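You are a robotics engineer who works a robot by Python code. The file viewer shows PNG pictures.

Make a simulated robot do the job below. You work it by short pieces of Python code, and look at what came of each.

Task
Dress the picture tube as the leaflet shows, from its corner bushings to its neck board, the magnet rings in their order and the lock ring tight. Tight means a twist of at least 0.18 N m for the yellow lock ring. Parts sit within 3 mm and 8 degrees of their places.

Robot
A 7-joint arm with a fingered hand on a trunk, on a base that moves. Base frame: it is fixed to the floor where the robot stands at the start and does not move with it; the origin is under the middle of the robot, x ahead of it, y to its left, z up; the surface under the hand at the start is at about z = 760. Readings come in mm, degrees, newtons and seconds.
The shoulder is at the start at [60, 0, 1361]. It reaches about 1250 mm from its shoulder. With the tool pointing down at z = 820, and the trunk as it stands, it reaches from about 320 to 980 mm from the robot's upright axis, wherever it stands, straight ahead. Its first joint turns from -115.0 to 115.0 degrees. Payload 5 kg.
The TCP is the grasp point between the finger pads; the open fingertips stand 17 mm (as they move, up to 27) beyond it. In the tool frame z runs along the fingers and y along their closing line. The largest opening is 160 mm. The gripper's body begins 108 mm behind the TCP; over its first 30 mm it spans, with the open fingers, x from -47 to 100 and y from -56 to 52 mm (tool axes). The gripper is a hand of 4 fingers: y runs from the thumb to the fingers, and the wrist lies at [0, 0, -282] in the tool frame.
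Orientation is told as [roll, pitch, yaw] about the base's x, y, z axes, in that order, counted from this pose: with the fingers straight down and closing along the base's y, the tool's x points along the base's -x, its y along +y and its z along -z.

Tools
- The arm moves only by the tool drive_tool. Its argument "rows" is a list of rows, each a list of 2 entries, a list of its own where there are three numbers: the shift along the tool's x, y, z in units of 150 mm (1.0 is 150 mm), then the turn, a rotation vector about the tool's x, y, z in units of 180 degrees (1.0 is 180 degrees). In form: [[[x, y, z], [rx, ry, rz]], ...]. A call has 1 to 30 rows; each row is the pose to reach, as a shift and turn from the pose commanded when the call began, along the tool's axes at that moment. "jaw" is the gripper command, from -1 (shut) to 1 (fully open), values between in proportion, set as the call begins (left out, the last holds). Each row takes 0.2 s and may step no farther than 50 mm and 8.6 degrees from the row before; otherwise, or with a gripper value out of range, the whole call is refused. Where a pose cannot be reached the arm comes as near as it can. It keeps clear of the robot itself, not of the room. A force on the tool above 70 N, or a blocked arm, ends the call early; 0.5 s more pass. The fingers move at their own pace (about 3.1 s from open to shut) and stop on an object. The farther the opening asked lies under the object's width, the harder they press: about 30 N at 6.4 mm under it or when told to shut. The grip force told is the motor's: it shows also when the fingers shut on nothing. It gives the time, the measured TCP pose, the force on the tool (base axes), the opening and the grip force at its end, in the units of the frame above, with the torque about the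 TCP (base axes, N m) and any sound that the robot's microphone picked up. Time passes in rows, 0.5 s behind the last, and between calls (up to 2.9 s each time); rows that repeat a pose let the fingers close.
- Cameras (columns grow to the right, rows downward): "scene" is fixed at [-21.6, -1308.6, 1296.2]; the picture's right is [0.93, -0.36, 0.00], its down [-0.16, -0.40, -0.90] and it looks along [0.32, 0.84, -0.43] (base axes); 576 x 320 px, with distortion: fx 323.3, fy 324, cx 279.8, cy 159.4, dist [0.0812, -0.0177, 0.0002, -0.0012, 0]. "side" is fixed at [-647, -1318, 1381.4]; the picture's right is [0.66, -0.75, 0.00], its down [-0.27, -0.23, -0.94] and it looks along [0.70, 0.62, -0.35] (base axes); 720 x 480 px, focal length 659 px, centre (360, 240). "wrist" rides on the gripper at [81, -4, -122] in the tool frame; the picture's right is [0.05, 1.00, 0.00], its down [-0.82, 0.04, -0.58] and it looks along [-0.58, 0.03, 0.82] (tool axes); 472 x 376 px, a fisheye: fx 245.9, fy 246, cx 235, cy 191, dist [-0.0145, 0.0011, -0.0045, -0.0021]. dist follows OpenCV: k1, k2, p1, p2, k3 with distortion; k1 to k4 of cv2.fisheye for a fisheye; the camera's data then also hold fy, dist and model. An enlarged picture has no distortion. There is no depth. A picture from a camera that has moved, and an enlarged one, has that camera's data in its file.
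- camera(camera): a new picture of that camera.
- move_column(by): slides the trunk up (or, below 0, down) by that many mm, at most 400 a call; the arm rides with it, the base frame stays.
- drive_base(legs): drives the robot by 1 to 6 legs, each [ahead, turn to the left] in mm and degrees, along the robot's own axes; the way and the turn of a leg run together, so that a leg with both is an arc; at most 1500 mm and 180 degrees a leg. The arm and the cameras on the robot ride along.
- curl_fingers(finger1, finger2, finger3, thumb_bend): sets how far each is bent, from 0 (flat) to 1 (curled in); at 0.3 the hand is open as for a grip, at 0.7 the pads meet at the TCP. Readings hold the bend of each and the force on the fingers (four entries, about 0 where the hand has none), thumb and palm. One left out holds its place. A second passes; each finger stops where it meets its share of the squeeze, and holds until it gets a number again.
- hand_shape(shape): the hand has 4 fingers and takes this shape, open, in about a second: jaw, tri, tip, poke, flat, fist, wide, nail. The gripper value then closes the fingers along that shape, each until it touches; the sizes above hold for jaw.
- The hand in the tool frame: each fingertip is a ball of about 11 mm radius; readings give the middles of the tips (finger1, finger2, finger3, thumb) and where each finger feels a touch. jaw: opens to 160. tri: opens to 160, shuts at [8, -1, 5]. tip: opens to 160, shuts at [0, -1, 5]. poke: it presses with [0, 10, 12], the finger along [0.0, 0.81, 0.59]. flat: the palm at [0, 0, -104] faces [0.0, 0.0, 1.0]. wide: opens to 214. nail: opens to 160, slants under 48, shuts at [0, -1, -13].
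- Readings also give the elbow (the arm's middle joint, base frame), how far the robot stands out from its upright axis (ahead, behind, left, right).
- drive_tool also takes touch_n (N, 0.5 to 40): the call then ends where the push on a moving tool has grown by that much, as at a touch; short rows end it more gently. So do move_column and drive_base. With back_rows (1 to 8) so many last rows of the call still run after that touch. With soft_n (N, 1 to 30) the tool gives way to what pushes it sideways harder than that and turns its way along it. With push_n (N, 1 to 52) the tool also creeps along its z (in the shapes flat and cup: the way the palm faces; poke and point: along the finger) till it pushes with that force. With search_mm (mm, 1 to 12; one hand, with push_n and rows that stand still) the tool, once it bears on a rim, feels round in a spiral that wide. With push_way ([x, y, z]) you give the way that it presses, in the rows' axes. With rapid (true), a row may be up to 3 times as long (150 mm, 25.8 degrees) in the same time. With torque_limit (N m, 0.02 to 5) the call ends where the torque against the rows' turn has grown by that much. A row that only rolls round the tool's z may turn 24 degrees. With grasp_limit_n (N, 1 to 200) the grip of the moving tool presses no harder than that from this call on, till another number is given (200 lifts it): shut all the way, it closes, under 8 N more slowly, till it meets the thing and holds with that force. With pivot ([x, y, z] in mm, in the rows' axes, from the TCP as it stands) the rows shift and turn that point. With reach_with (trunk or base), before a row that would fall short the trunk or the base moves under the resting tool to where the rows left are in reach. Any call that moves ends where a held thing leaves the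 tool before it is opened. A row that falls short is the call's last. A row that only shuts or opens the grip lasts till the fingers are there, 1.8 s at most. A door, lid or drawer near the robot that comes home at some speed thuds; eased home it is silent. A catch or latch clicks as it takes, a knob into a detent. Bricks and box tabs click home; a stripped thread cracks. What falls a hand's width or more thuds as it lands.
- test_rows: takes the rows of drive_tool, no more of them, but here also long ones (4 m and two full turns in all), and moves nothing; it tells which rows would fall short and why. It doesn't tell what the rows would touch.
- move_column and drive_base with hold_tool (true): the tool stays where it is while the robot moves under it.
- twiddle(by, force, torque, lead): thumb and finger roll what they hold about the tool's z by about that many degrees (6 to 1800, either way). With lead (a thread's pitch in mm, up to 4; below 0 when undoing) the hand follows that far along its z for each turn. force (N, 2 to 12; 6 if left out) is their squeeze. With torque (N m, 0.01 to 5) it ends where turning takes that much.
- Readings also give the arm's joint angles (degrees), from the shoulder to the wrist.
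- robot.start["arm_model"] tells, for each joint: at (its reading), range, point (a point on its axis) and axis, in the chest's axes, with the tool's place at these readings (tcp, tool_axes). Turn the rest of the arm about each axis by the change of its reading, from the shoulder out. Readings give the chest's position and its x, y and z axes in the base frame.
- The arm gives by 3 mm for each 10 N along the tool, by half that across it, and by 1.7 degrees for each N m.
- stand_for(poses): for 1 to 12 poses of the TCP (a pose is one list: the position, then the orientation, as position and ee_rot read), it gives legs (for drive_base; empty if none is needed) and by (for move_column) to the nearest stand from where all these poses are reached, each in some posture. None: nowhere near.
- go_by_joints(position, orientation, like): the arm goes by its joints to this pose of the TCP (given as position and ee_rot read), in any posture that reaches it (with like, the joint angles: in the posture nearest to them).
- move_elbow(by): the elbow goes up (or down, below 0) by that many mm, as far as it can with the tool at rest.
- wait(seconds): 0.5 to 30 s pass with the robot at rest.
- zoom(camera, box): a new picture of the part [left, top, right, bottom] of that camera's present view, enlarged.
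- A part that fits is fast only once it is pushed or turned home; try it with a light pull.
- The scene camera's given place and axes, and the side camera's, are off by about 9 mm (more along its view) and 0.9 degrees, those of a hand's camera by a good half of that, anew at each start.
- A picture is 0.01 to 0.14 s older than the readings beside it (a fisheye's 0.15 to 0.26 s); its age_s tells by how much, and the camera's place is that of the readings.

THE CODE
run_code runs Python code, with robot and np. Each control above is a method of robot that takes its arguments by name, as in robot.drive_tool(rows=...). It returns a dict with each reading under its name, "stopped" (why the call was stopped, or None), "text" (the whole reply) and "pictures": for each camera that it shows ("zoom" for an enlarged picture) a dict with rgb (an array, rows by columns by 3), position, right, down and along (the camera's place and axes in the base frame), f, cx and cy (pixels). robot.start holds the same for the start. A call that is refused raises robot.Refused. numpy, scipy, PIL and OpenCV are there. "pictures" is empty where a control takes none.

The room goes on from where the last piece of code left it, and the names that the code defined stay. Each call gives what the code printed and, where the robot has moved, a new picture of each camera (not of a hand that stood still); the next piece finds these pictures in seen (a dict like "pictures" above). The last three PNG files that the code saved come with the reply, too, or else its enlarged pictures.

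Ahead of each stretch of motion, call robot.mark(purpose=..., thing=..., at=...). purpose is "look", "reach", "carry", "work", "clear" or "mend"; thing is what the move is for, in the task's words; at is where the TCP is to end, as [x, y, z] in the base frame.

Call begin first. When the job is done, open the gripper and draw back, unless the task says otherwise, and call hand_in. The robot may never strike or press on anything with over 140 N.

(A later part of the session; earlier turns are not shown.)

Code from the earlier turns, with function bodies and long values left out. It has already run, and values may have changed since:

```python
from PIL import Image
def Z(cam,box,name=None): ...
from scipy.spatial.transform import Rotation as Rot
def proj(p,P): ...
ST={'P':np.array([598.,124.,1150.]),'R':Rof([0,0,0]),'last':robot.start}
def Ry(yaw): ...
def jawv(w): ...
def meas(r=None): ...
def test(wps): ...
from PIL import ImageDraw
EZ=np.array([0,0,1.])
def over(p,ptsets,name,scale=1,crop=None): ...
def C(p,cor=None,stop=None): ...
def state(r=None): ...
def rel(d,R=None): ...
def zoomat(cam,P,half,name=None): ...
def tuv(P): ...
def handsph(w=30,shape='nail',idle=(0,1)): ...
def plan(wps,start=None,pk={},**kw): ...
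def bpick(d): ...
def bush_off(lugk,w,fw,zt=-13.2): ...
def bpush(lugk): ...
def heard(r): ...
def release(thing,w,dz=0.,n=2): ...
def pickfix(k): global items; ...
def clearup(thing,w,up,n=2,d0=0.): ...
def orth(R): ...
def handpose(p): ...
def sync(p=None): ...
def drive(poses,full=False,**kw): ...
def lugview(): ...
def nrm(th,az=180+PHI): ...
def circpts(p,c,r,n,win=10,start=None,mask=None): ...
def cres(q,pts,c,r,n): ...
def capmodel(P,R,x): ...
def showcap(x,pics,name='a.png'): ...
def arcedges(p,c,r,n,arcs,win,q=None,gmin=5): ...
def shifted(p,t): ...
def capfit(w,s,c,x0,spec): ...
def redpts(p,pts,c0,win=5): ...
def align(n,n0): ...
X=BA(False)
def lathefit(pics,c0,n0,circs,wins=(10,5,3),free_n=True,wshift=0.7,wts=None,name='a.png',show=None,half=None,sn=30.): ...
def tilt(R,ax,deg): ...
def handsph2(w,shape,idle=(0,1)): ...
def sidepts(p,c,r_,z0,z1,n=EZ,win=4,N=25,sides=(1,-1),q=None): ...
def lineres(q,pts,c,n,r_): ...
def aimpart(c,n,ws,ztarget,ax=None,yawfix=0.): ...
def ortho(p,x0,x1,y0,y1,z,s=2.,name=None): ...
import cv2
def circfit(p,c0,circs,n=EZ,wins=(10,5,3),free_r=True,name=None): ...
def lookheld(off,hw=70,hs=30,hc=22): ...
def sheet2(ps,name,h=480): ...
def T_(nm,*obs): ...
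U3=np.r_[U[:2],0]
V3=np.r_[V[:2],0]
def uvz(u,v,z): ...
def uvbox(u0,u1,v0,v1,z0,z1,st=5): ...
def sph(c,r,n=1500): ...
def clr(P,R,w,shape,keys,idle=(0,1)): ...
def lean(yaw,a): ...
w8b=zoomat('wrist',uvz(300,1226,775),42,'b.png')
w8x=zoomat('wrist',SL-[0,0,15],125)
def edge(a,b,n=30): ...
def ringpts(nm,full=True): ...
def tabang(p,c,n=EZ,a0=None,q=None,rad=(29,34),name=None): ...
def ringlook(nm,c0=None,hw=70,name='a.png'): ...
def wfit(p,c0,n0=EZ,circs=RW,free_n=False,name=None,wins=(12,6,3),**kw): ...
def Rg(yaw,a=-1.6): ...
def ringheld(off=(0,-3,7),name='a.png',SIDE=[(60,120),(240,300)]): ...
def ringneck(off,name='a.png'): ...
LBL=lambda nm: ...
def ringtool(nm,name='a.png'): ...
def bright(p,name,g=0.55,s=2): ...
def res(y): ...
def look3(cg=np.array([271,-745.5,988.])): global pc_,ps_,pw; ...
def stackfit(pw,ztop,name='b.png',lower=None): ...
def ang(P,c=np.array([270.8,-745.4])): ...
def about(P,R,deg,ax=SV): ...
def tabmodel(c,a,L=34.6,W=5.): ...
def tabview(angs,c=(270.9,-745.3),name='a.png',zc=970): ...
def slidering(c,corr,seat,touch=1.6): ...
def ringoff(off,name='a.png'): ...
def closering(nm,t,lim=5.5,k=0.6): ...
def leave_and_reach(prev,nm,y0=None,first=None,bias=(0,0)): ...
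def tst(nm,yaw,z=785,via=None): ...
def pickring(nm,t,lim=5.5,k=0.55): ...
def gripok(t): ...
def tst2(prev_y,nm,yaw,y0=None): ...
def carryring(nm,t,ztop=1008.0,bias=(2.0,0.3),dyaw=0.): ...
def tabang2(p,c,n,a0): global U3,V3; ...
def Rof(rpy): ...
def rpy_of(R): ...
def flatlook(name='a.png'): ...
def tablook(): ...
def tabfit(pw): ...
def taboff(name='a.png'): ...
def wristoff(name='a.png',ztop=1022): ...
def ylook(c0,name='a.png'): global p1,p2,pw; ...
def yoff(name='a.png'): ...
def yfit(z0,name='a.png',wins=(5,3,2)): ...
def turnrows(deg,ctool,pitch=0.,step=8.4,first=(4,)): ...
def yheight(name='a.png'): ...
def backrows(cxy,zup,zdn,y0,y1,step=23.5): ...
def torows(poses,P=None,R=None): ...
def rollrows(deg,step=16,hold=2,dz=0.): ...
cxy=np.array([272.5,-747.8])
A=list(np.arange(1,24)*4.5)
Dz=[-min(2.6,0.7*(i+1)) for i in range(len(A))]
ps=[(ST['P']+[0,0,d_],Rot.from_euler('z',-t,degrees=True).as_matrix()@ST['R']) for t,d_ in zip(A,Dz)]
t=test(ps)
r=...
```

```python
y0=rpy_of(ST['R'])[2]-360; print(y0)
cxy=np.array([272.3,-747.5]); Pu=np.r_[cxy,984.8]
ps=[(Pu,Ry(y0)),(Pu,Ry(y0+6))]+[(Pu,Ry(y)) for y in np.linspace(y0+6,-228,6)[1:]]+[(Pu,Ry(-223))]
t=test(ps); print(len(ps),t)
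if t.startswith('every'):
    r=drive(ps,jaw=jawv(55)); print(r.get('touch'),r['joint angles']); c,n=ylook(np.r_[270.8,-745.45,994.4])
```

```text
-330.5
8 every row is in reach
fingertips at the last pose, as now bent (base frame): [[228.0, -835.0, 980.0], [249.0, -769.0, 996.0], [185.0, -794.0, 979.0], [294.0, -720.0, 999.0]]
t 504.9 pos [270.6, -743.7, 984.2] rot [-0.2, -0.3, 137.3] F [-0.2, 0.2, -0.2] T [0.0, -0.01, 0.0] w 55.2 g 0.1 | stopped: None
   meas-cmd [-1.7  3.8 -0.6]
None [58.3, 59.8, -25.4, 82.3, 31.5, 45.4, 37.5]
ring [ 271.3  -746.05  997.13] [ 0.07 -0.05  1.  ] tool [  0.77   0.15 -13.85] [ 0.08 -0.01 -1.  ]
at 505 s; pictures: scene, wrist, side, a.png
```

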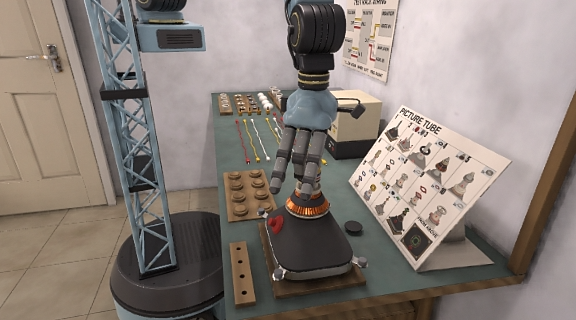

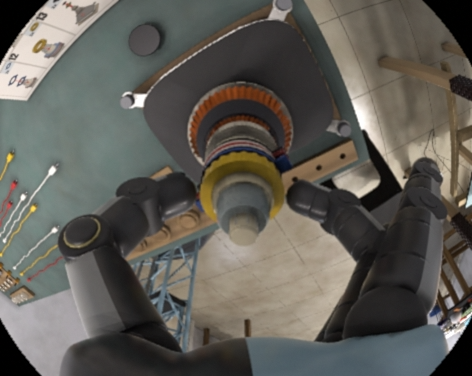

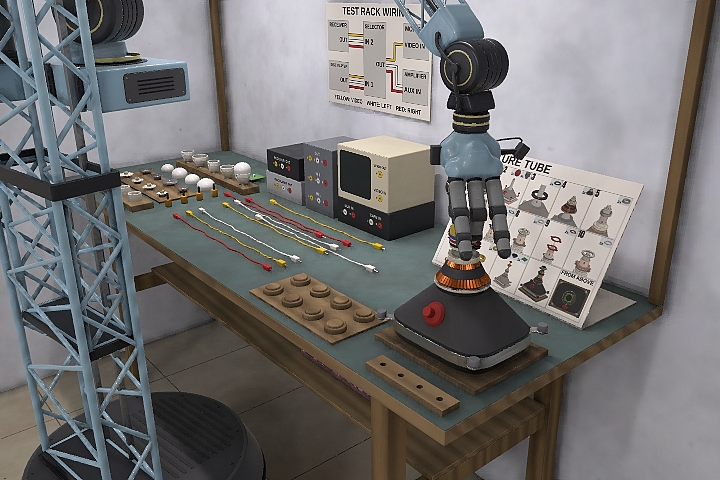

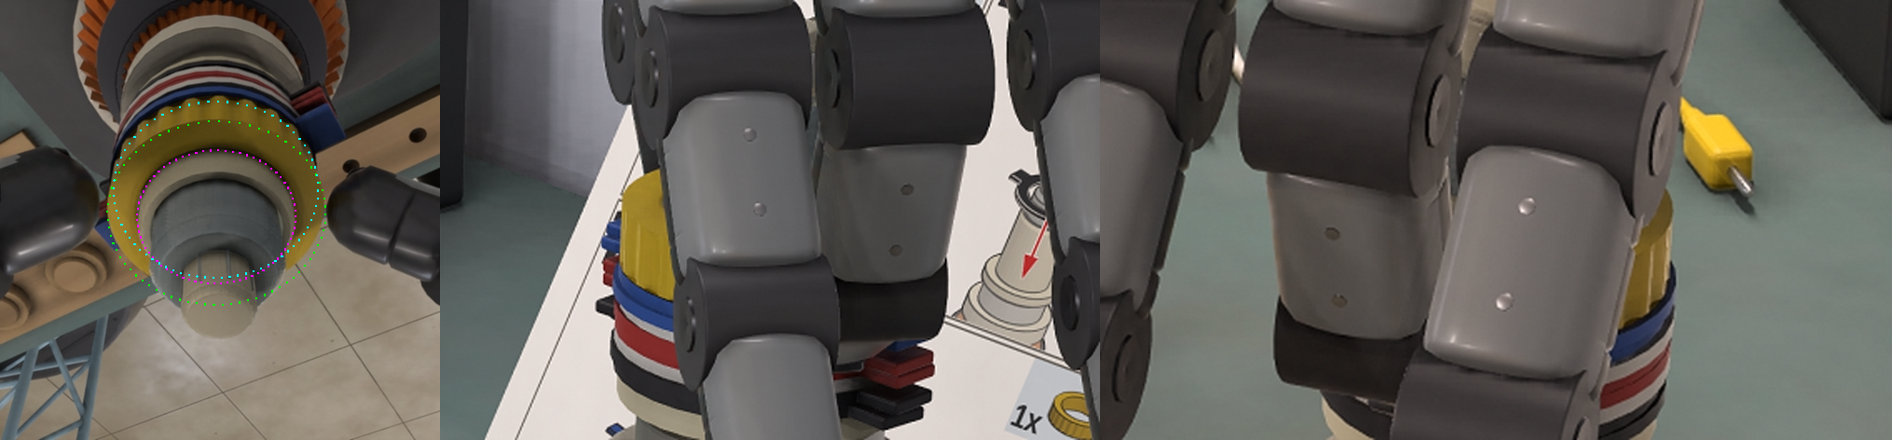

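```python
P1=ST['P']+[0.2,-0.9,0]
A=[0,0,0]+list(np.arange(1,26)*4.3); Dz=[0,0,0]+[-min(2.4,0.3*(i+1)) for i in range(25)]
ps=[(P1+[0,0,d_],Rot.from_euler('z',-t,degrees=True).as_matrix()@ST['R']) for t,d_ in zip(A,Dz)]
r=drive(ps,jaw=-1,grasp_limit_n=11,torque_limit=0.19,full=True)
_=yheight('b.png'); a,b=tabview([(976.4,0),(981.2,0),(983.7,0)],zc=987)
```

```text
time_s: 511.7
position: [269.4, -744.9, 981.0]
ee_rot: [-0.4, -0.2, 30.0]
ft_force: [-2.5, 4.2, 0.0]
torque: [-0.04, -0.04, 0.16]
grip_width: 39.4
grip_force: 10.8
shape: nail
bend: [0.27, 0.65, 0.26, 0.5]
finger forces: [0.2, 12.4, 0.1, 0.1, 8.1, 0.1]
fingertips: [[30.4, 95.1, 4.2], [-0.3, 29.3, -12.4], [-29.7, 95.6, 4.9], [0.6, -33.7, -14.3]]
touch: [-, [-3.3, 24.3, -8.1], -, [3.8, -25.4, -6.9]]
joint angles: [47.1, 67.0, -45.5, 82.8, 54.9, 53.6, 131.3]
elbow: [356.6, -365.8, 1515.7]
joints allow a turn about the tool's z of: [40.0, -360.0]
trunk travel left (down, up): [-703.0, 287.0]
robot x, y, heading: [0.6, 0.9, -0.1]
stands out: [450.0, 310.0, 350.0, 835.0]
chest position: [0.8, -0.5, 1348.6]
chest axes: [[1.0, -0.0001, 0.0001], [0.0001, 1.0, 0.0], [-0.0001, 0.0, 1.0]]
   meas-cmd [-3.1  3.5 -1.4]
side bottom [983.3, 983.3, 983.3] top(inner) [994.1, 994.0, 994.0]
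scene bottom [983.4, 983.3, 983.3] top(inner) [993.9, 993.9, 993.8]
at 512 s; pictures: scene, wrist, side, b.png, a.png
```

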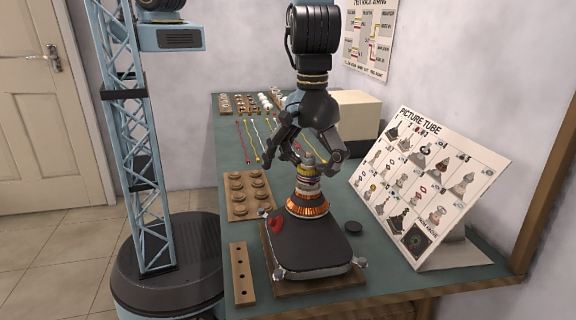

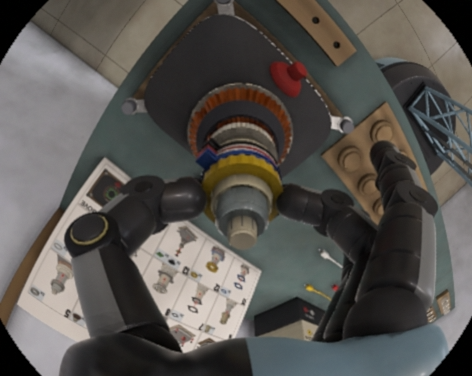

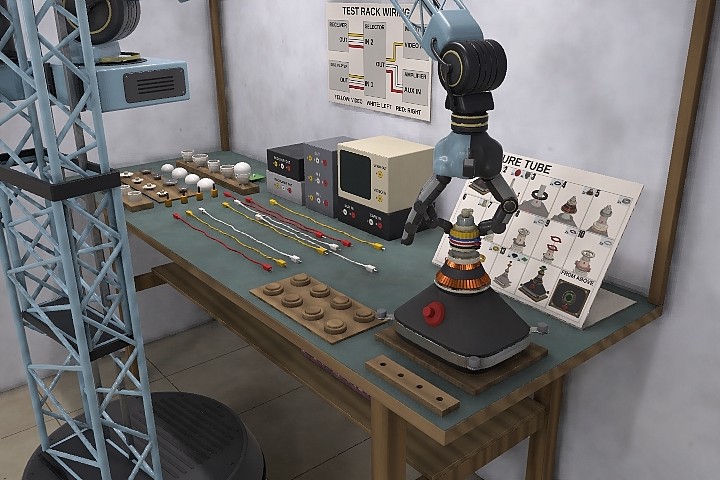

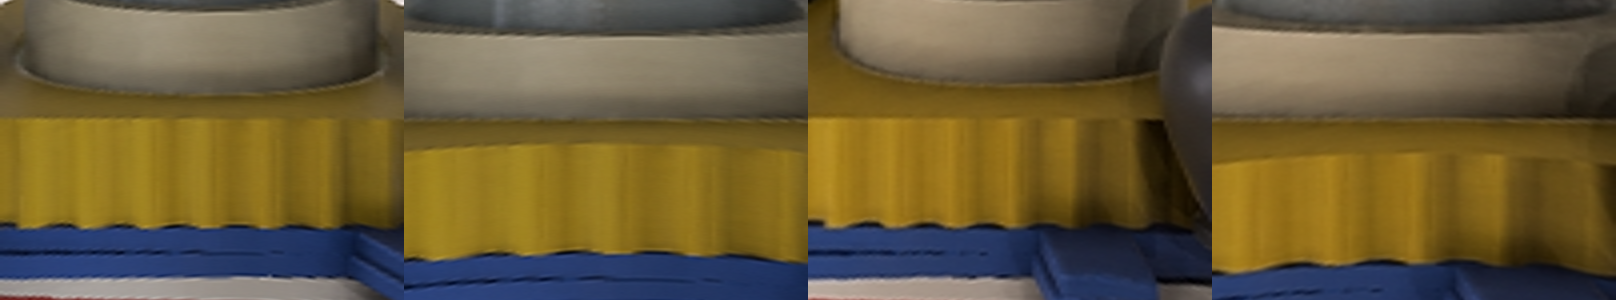

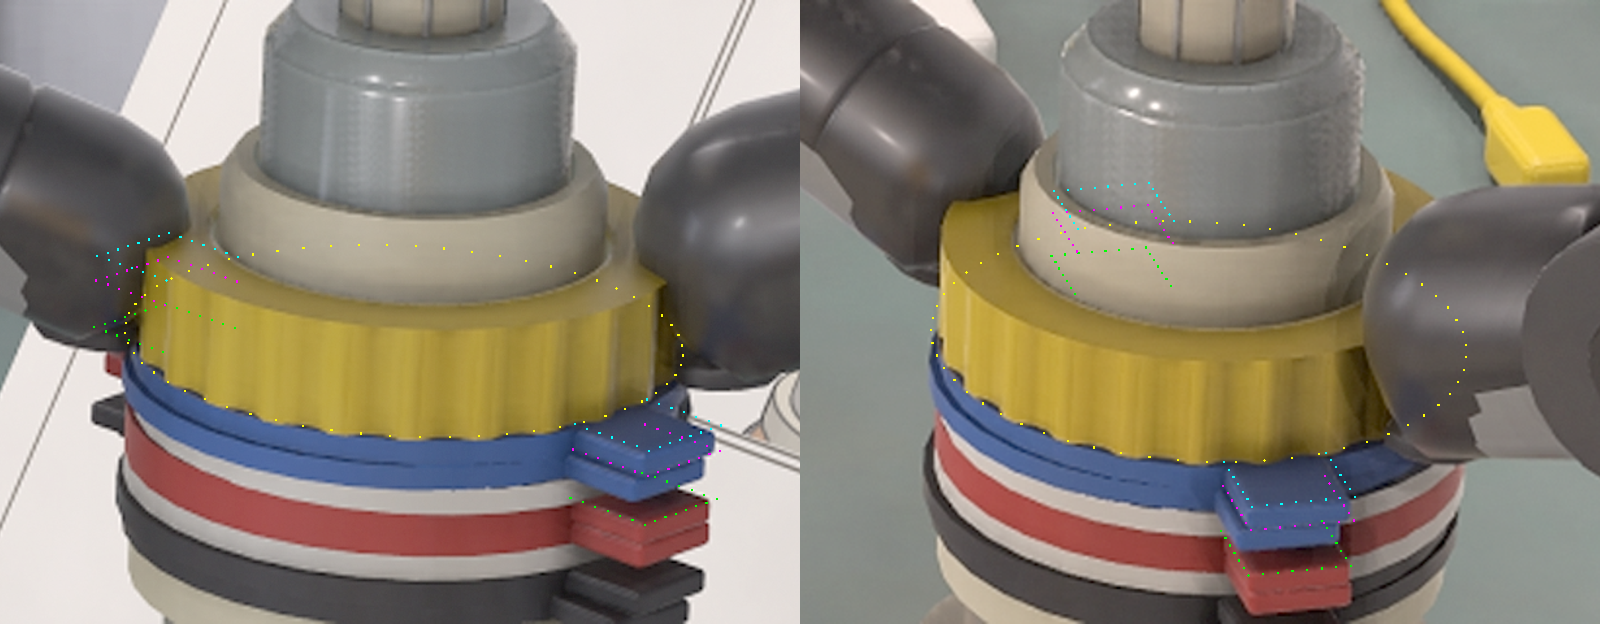

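```python
y0=rpy_of(ST['R'])[2]-360; print(y0)
cxy=np.array([272.4,-748.2]); Pu=np.r_[cxy,985.6]
ps=[(Pu,Ry(y0+2)),(Pu,Ry(y0+8))]+[(Pu,Ry(y)) for y in np.linspace(y0+8,-250,5)[1:]]+[(Pu,Ry(-246))]
t=test(ps); print(len(ps),t)
if t.startswith('every'):
    r=drive(ps,jaw=jawv(55)); print(r.get('touch'),r['joint angles']); c,n=ylook(np.r_[270.8,-745.45,994.0])
```

```text
-330.5
7 every row is in reach
fingertips at the last pose, as now bent (base frame): [[197.0, -812.0, 981.0], [244.0, -758.0, 997.0], [171.0, -758.0, 980.0], [302.0, -732.0, 999.0]]
t 513.6 pos [270.6, -746.2, 987.2] rot [0.0, 0.2, 114.0] F [-0.3, 0.4, -0.3] T [0.0, -0.02, 0.02] w 55.3 g 0.1 | stopped: None
   meas-cmd [-1.8  2.   1.6]
None [55.4, 60.9, -30.4, 82.7, 37.5, 46.5, 56.9]
ring [ 269.41 -746.26  996.89] [0.03 0.01 1.  ] tool [  0.07   0.12 -10.34] [ 0.01 -0.03 -1.  ]
at 514 s; pictures: scene, wrist, side, a.png
```

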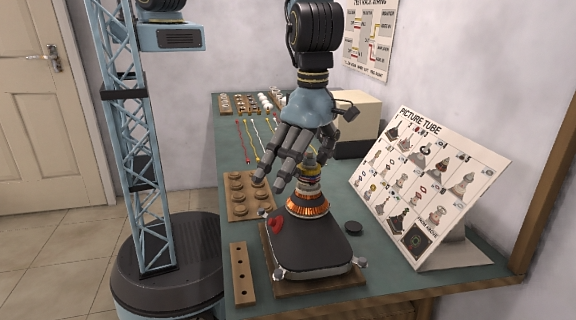

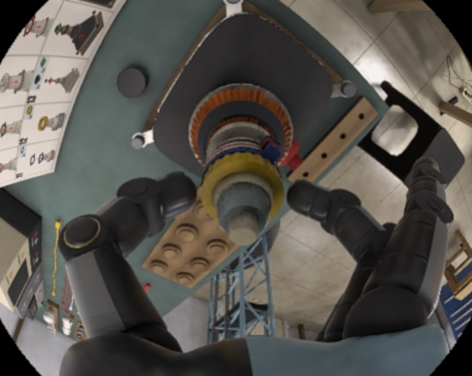

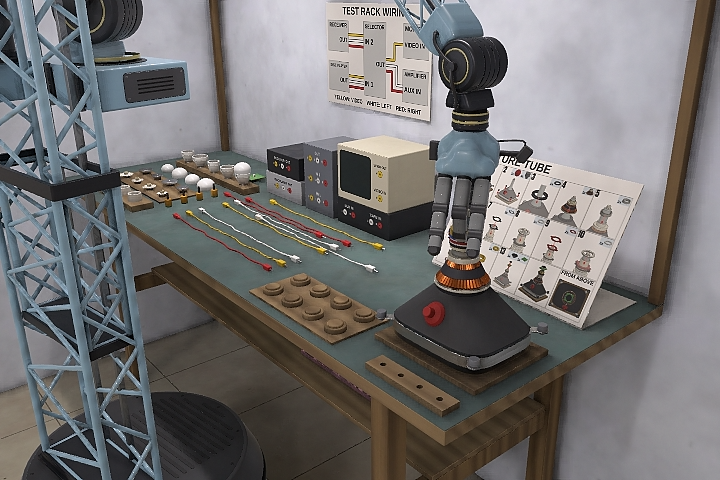

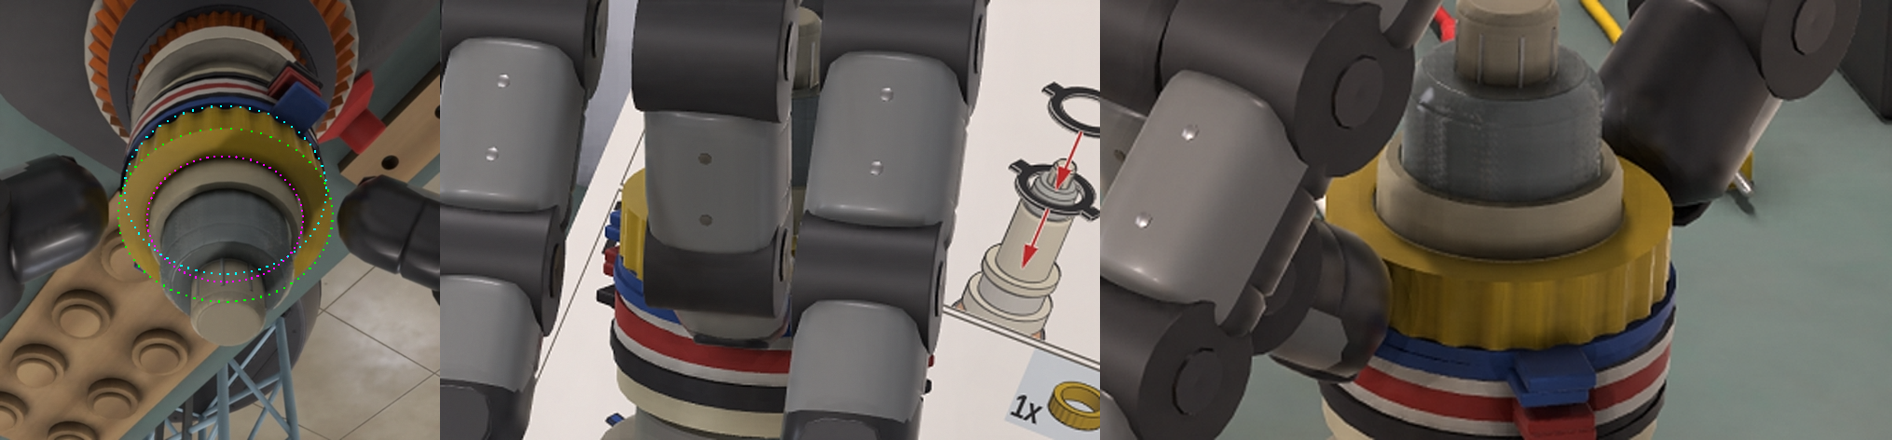

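```python
r=drive([rel([0.1,0.3,-1.6]),rel([0.1,0.3,-2.3])])
z=meas()[0][2]
if 982.8<z<985.6 and not r['stopped']:
    P1=ST['P'].copy(); dmax=np.clip(z-982.2,0.5,3.2)
    A=[0,0,0]+list(np.arange(1,26)*3.2); Dz=[0,-0.3*dmax,-0.6*dmax]+[-min(dmax,dmax*(0.8+0.2*i)) for i in range(25)]
    ps=[(P1+[0,0,d_],Rot.from_euler('z',-t,degrees=True).as_matrix()@ST['R']) for t,d_ in zip(A,Dz)]
    r=drive(ps,jaw=-1,grasp_limit_n=16,torque_limit=0.24,full=True)
    _=yheight('b.png'); a,b=tabview([(976.4,0),(981.2,0),(983.7,0)],zc=987)
```

```text
t 514.2 pos [270.2, -746.3, 983.6] rot [-0.1, 0.0, 113.9] F [-0.3, 0.2, 0.8] T [-0.03, -0.01, 0.0] w 55.3 g 0.0 | stopped: None
   meas-cmd [-2.3  1.6  0.3]
time_s: 519.4
position: [269.9, -745.9, 983.1]
ee_rot: [0.0, -0.2, 84.3]
ft_force: [-1.2, 0.9, 1.2]
torque: [-0.01, 0.0, -0.02]
grip_width: 37.7
grip_force: 15.9
shape: nail
bend: [0.23, 0.65, 0.16, 0.5]
finger forces: [0.0, 14.5, 0.1, 0.0, 13.1, 0.0]
fingertips: [[29.8, 99.5, 2.4], [-0.5, 29.1, -11.4], [-30.0, 107.1, -0.9], [-0.5, -34.6, -13.1]]
touch: [-, [-3.2, 23.9, -2.7], -, [3.3, -26.2, -2.0]]
joint angles: [52.2, 63.3, -36.1, 82.3, 43.9, 49.4, 83.1]
elbow: [324.2, -378.9, 1541.9]
joints allow a turn about the tool's z of: [100.0, -320.0]
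trunk travel left (down, up): [-704.0, 286.0]
robot x, y, heading: [0.6, 0.9, -0.1]
stands out: [410.0, 310.0, 350.0, 854.0]
chest position: [0.9, -0.8, 1348.6]
chest axes: [[1.0, 0.0, 0.0], [0.0, 1.0, 0.0002], [0.0, -0.0002, 1.0]]
stopped in row 13: the torque grew by the amount asked; the commanded pose is now the measured one
   meas-cmd [0. 0. 0.]
side bottom [983.1, 983.2, 983.2] top(inner) [993.75, 993.8, 993.9]
scene bottom [983.3, 983.2, 983.2] top(inner) [993.8, 993.8, 993.7]
at 519 s; pictures: scene, wrist, side, b.png, a.png
```

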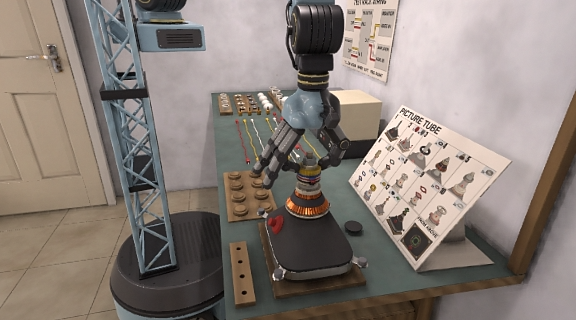

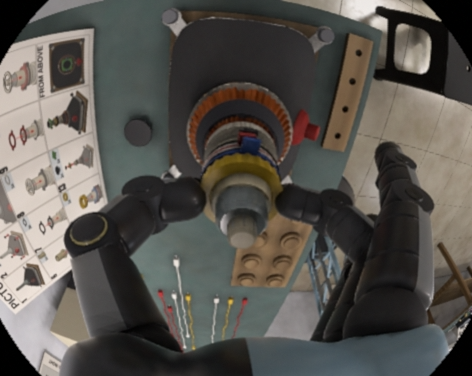

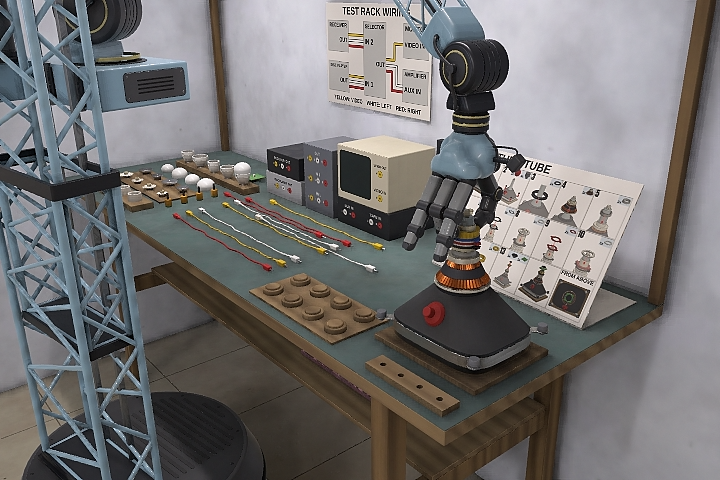

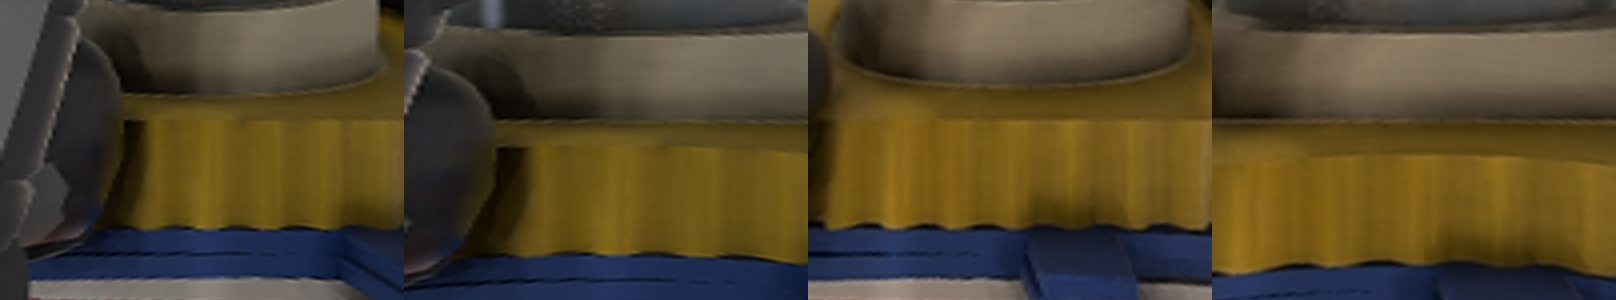

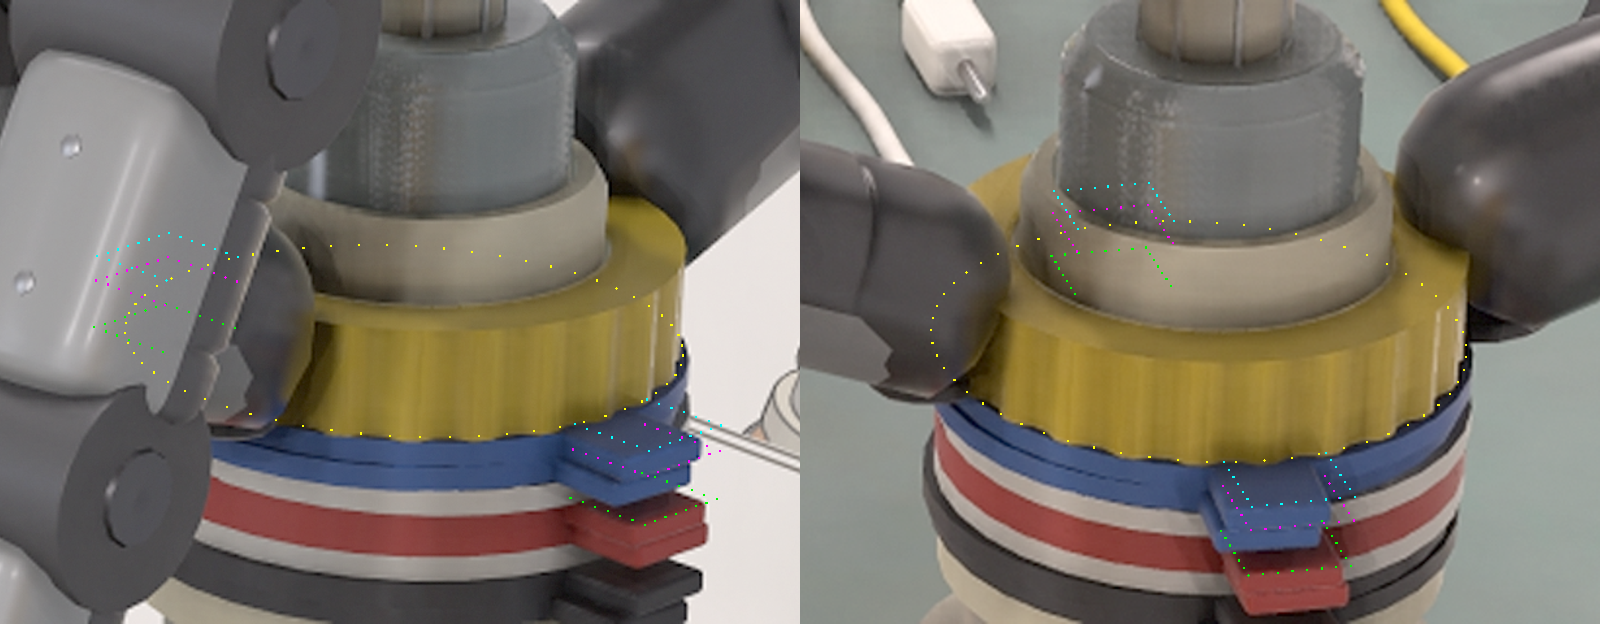

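```python
def tabunwrap(name='a.png',c=(270.85,-745.4)):
    ims=[]
    for cam,h in (('side',17),('scene',14)):
        p=zoomat(cam,uvz(0,-25,974),h); q=C(p); rgb=(255*(p['rgb']/255.)**0.6).astype(np.float32)
        us=np.arange(-14,14,0.04); zs=np.arange(988,961,-0.04)
        Pp=np.array(np.r_[c,0]-RT*V3)[None,None]+us[None,:,None]*U3+zs[:,None,None]*EZ
        uv=proj(q,Pp.reshape(-1,3)).astype(np.float32)
        im=Image.fromarray(np.clip(cv2.remap(rgb,uv[:,0].reshape(len(zs),-1),uv[:,1].reshape(len(zs),-1),cv2.INTER_CUBIC),0,255).astype(np.uint8)); d=ImageDraw.Draw(im)
        for u in range(-13,14):
            x=(u+14)/0.04; d.line([(x,0),(x,14 if u%5==0 else 6)],fill='#00ff00')
            if u%5==0:
                d.text((x+2,14),str(u),fill='#000000')
                for y in range(30,len(zs),10): d.point((x,y),fill='#00ff00')
        ims.append({'rgb':np.array(im)})
    sheet2(ims,name,675)
RT=float(np.abs((tabmodel(np.zeros(3),0))@V3).max()); print(RT)
tabunwrap()
```

```text
34.6
at 519 s; pictures: a.png
```

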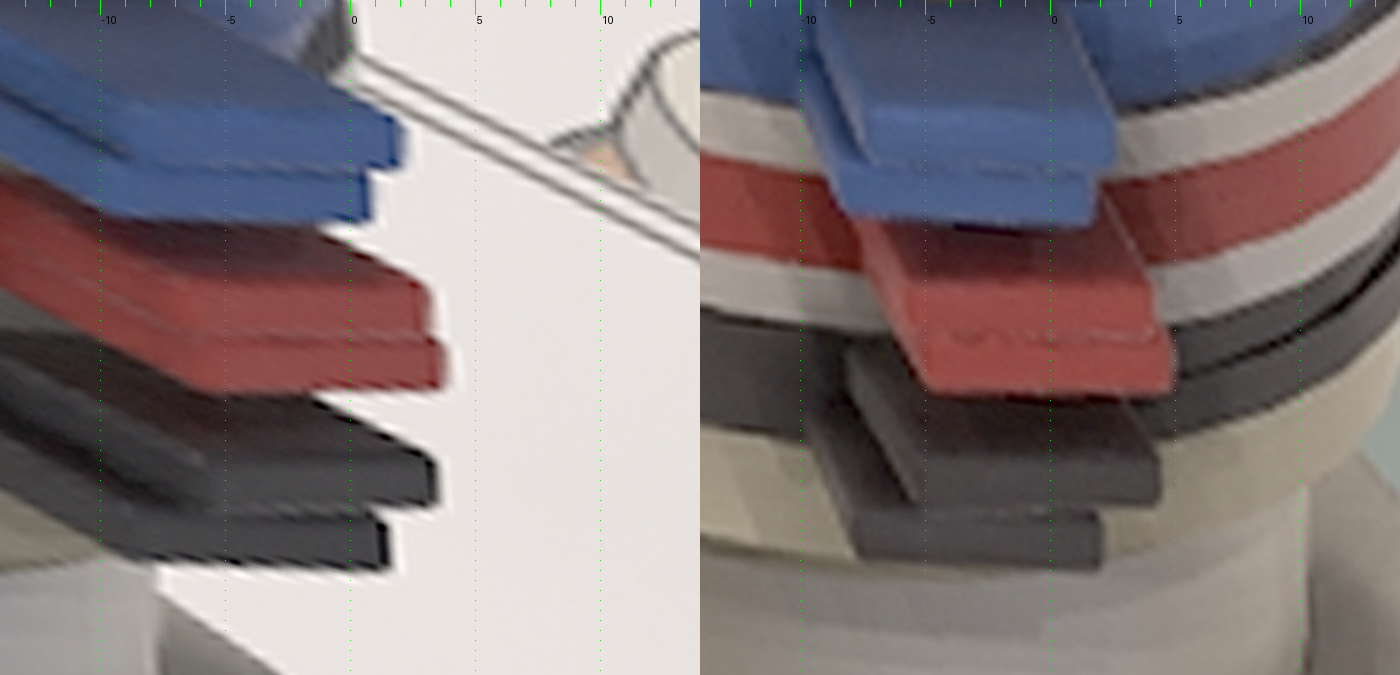

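```python
ps=[(ST['P'].copy(),Rot.from_euler('z',-t,degrees=True).as_matrix()@ST['R']) for t in (11,23,34)]
r=drive(ps,grasp_limit_n=20,torque_limit=0.33,full=True)
_=yheight('b.png'); tabunwrap()
```

```text
time_s: 520.8
position: [269.8, -745.9, 983.2]
ee_rot: [-0.1, -0.3, 50.9]
ft_force: [-0.9, 1.7, 0.2]
torque: [-0.01, -0.03, 0.16]
grip_width: 37.6
grip_force: 20.4
shape: nail
bend: [0.27, 0.65, 0.15, 0.5]
finger forces: [0.0, 18.6, 0.0, 0.0, 17.3, 0.0]
fingertips: [[30.9, 94.4, 3.7], [-0.5, 29.1, -11.4], [-30.0, 107.1, -0.9], [-0.5, -34.6, -13.1]]
touch: [-, [-3.4, 23.2, -2.6], -, [1.9, -26.2, -2.0]]
joint angles: [49.3, 65.4, -41.7, 82.5, 50.6, 52.0, 112.6]
elbow: [346.5, -370.4, 1530.4]
joints allow a turn about the tool's z of: [70.0, -350.0]
trunk travel left (down, up): [-704.0, 286.0]
robot x, y, heading: [0.6, 0.9, -0.1]
stands out: [433.0, 310.0, 350.0, 838.0]
chest position: [0.9, -0.8, 1348.6]
chest axes: [[1.0, 0.0, 0.0], [0.0, 1.0, 0.0002], [0.0, -0.0002, 1.0]]
stopped in row 3: the torque grew by the amount asked; the commanded pose is now the measured one
   meas-cmd [0. 0. 0.]
side bottom [983.15, 983.1, 983.1] top(inner) [993.8, 993.8, 993.8]
scene bottom [983.2, 983.2, 983.1] top(inner) [993.7, 993.7, 993.6]
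at 521 s; pictures: scene, wrist, side, b.png, a.png
```

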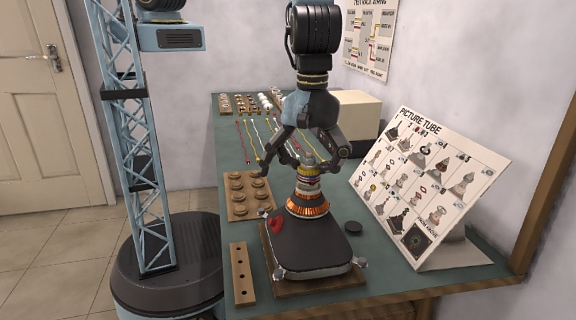

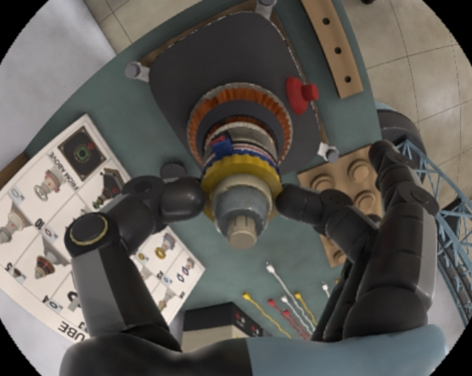

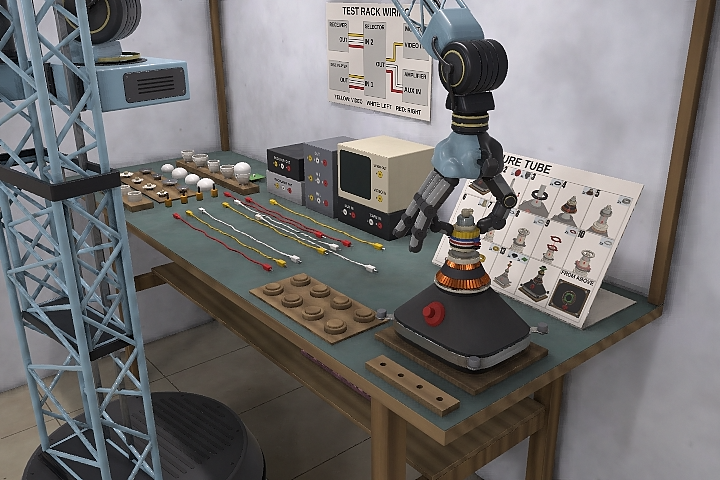

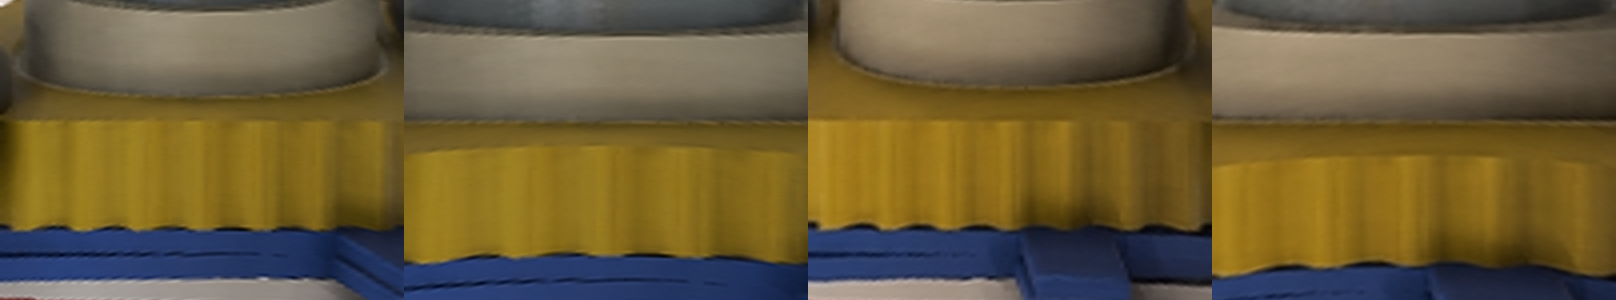

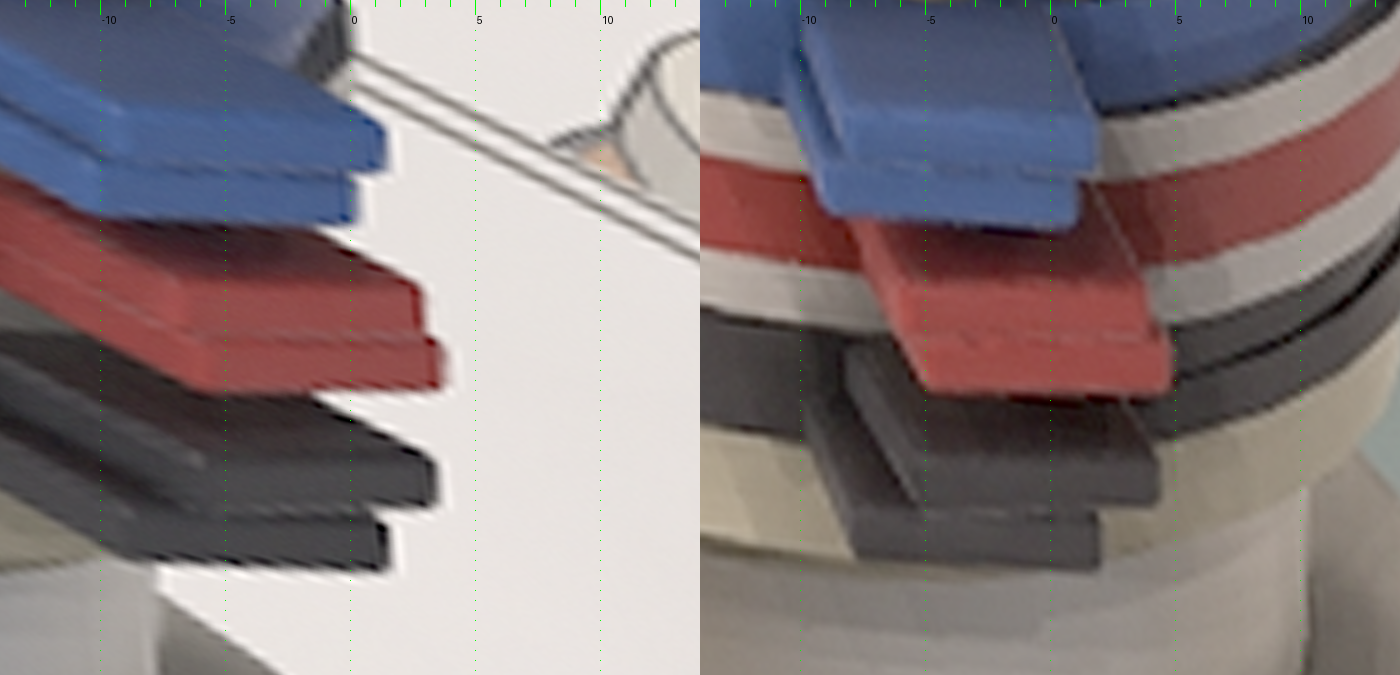

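```python
P1=ST['P']+[1.6,-1.4,0]; R1=ST['R']
robot.mark(purpose='clear',thing='yellow lock ring',at=[271,-746,1052])
ps=[(P1+[0,0,1.5],R1),(P1+[0,0,6],R1),(P1+[0,0,20],Ry(54)),(P1+[0,0,42],Ry(61)),(P1+[0,0,62],Ry(68)),(P1+[0,0,70],Ry(71))]
r=drive(ps,jaw=jawv(55)); state()
_=yheight(None); a,b=tabview([(976.2,0),(980.9,-5.5),(983.3,-5)],zc=982)
sync(); pw=zoomat('wrist',[271,-745.5,985],40); over(pw,[tabmodel(np.r_[270.85,-745.4,983.3],0),tabmodel(np.r_[270.85,-745.4,983.3],-5)],'b.png',1.6)
```

```text
t 522.5 pos [272.5, -747.6, 1053.2] rot [0.1, 0.0, 71.3] F [-0.3, 0.3, -0.1] T [0.01, 0.01, 0.01] w 55.1 g 0.1 | stopped: None
   meas-cmd [ 1.1 -0.3  0. ]
bend [0.03, 0.59, 0.03, 0.42] ff [0.0, 0.0, 0.0, 0.0, 0.1, 0.0] tips [[30.7, 123.0, -14.8], [0.4, 37.9, -6.6], [-30.3, 123.6, -12.7], [-0.5, -40.7, -7.6]] cmd [ 271.4 -747.3 1053.2] [ 0.  0. 71.]
side bottom [983.1, 983.0, 983.0] top(inner) [993.8, 993.7, 993.7]
scene bottom [983.15, 983.1, 983.1] top(inner) [993.6, 993.6, 993.6]
at 522 s; pictures: scene, wrist, side, a.png, b.png
```

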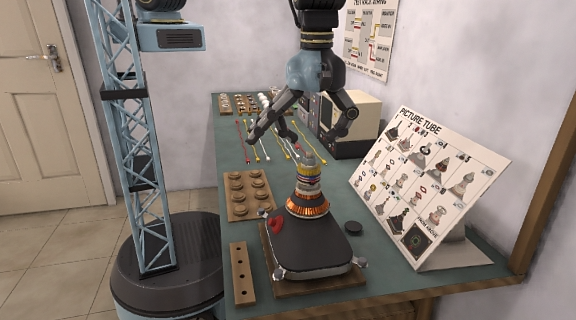

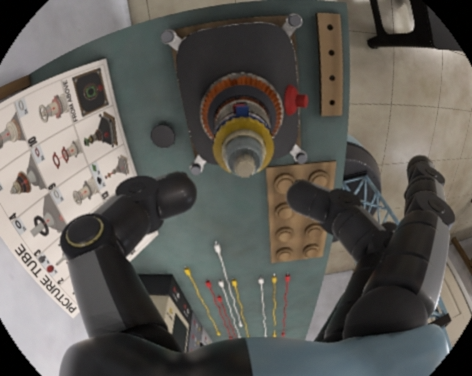

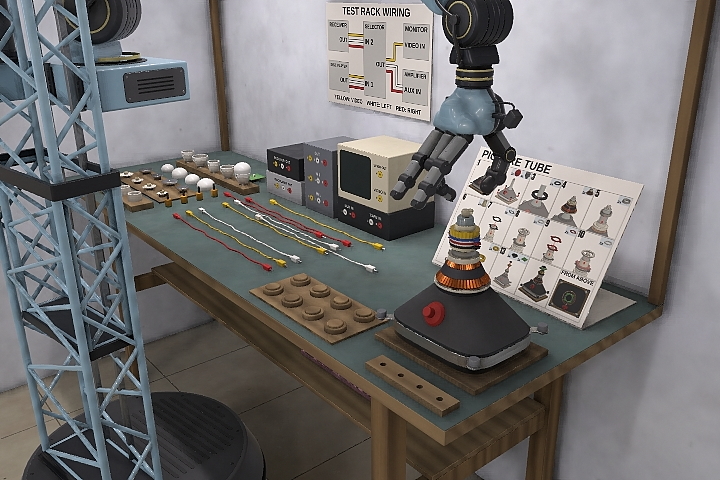

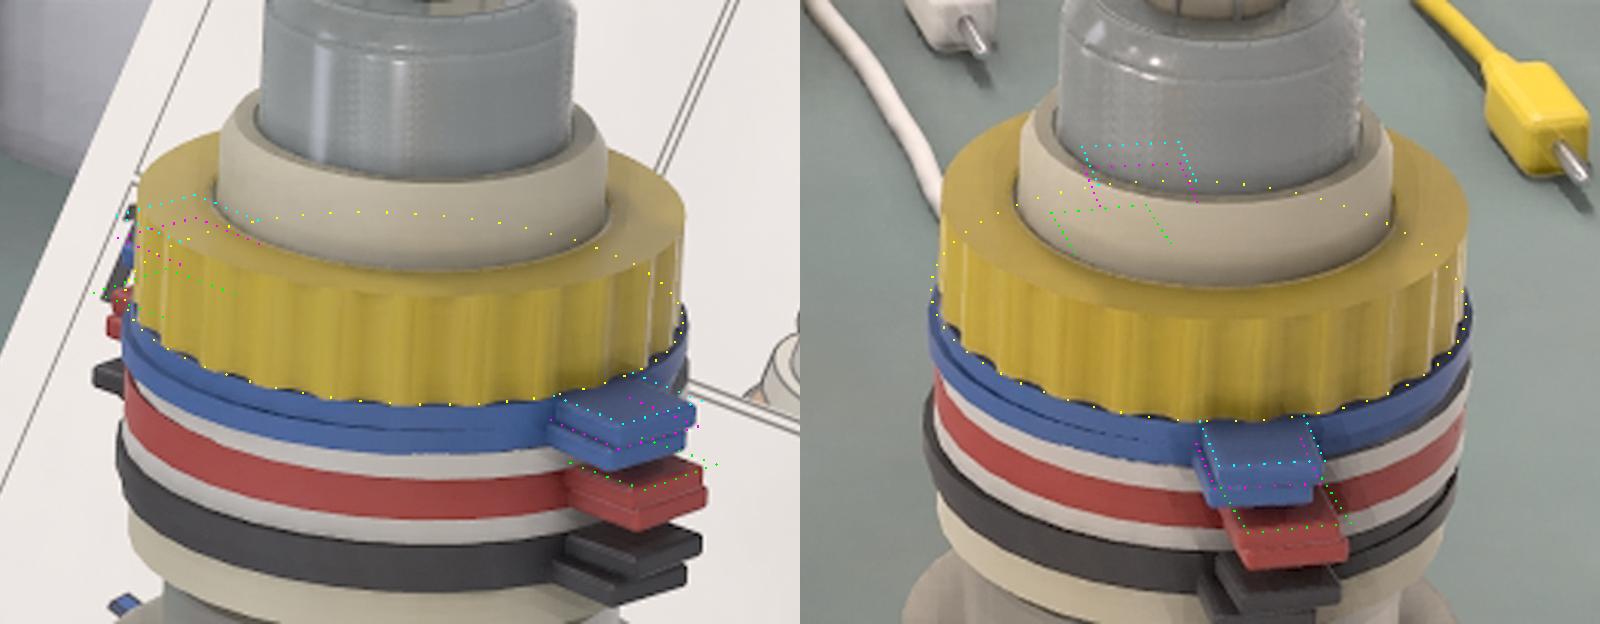

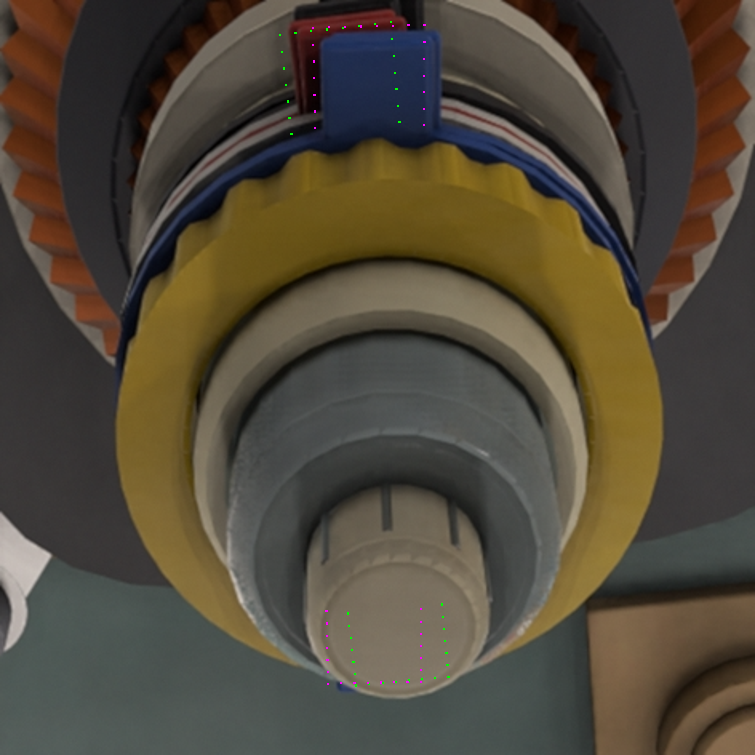

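```python
B=np.array(X['board']); print(B,tuv(B))
for k in ('w8b','w8x','s_brd'): 
    p=globals().get(k); print(k,None if p is None else (p['rgb'].shape,np.round(p['position'])))
sb=zoomat('side',B,12); 
sheet2([w8b,w8x,sb],'a.png',480)
lf=Z('side',[520,250,560,290]); lf2=Z('scene',[385,192,407,214]); lf3=Z('side',[545,275,590,315])
sheet2([lf,lf2,lf3],'b.png',520)
```

```text
[768.8  417.35 774.6 ] [ 301.39 1228.57  774.6 ]
w8b ((472, 472, 3), array([ 740.,  403., 1059.]))
w8x ((472, 472, 3), array([ 740.,  403., 1059.]))
s_brd ((480, 720, 3), array([ -647., -1318.,  1381.]))
at 522 s; pictures: a.png
```

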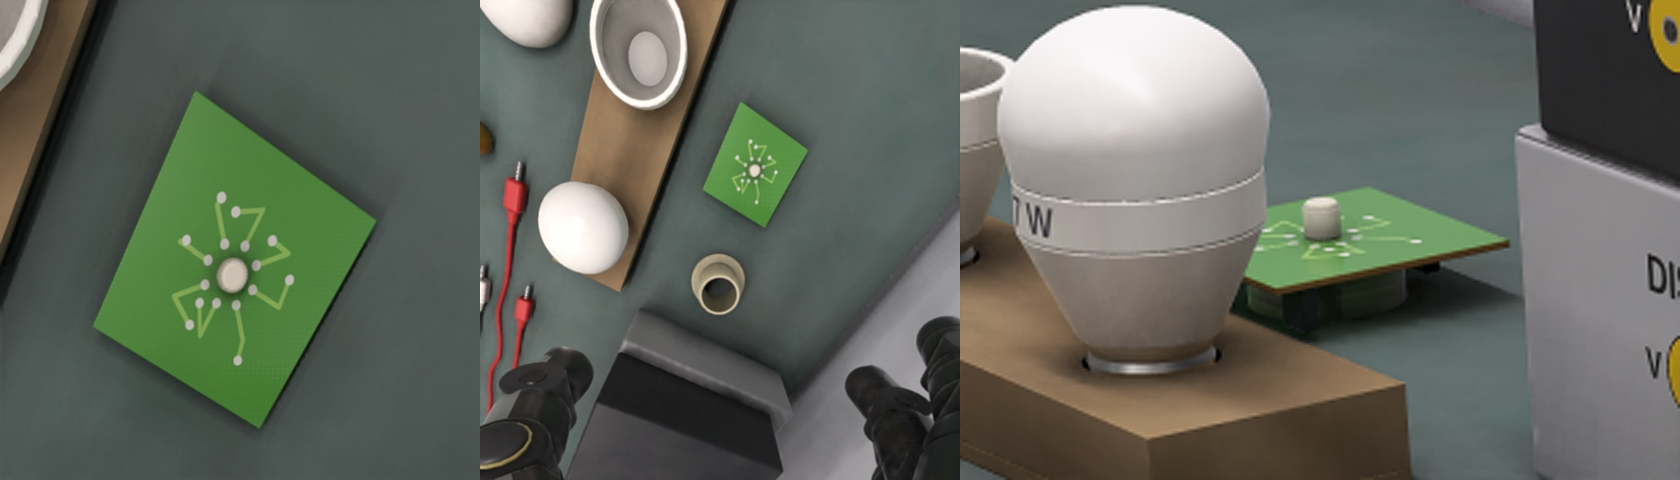

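```python
sheet2([lf,lf2],'b.png',600); sheet2([lf3,Z('side',[548,248,572,272])],'c.png',600)
sync(); 
p=Z('wrist',[60,55,125,120]); p2=Z('wrist',[60,115,125,170]); sheet2([p,p2],'a.png',600)
```

```text
at 522 s; pictures: b.png, c.png, a.png
```

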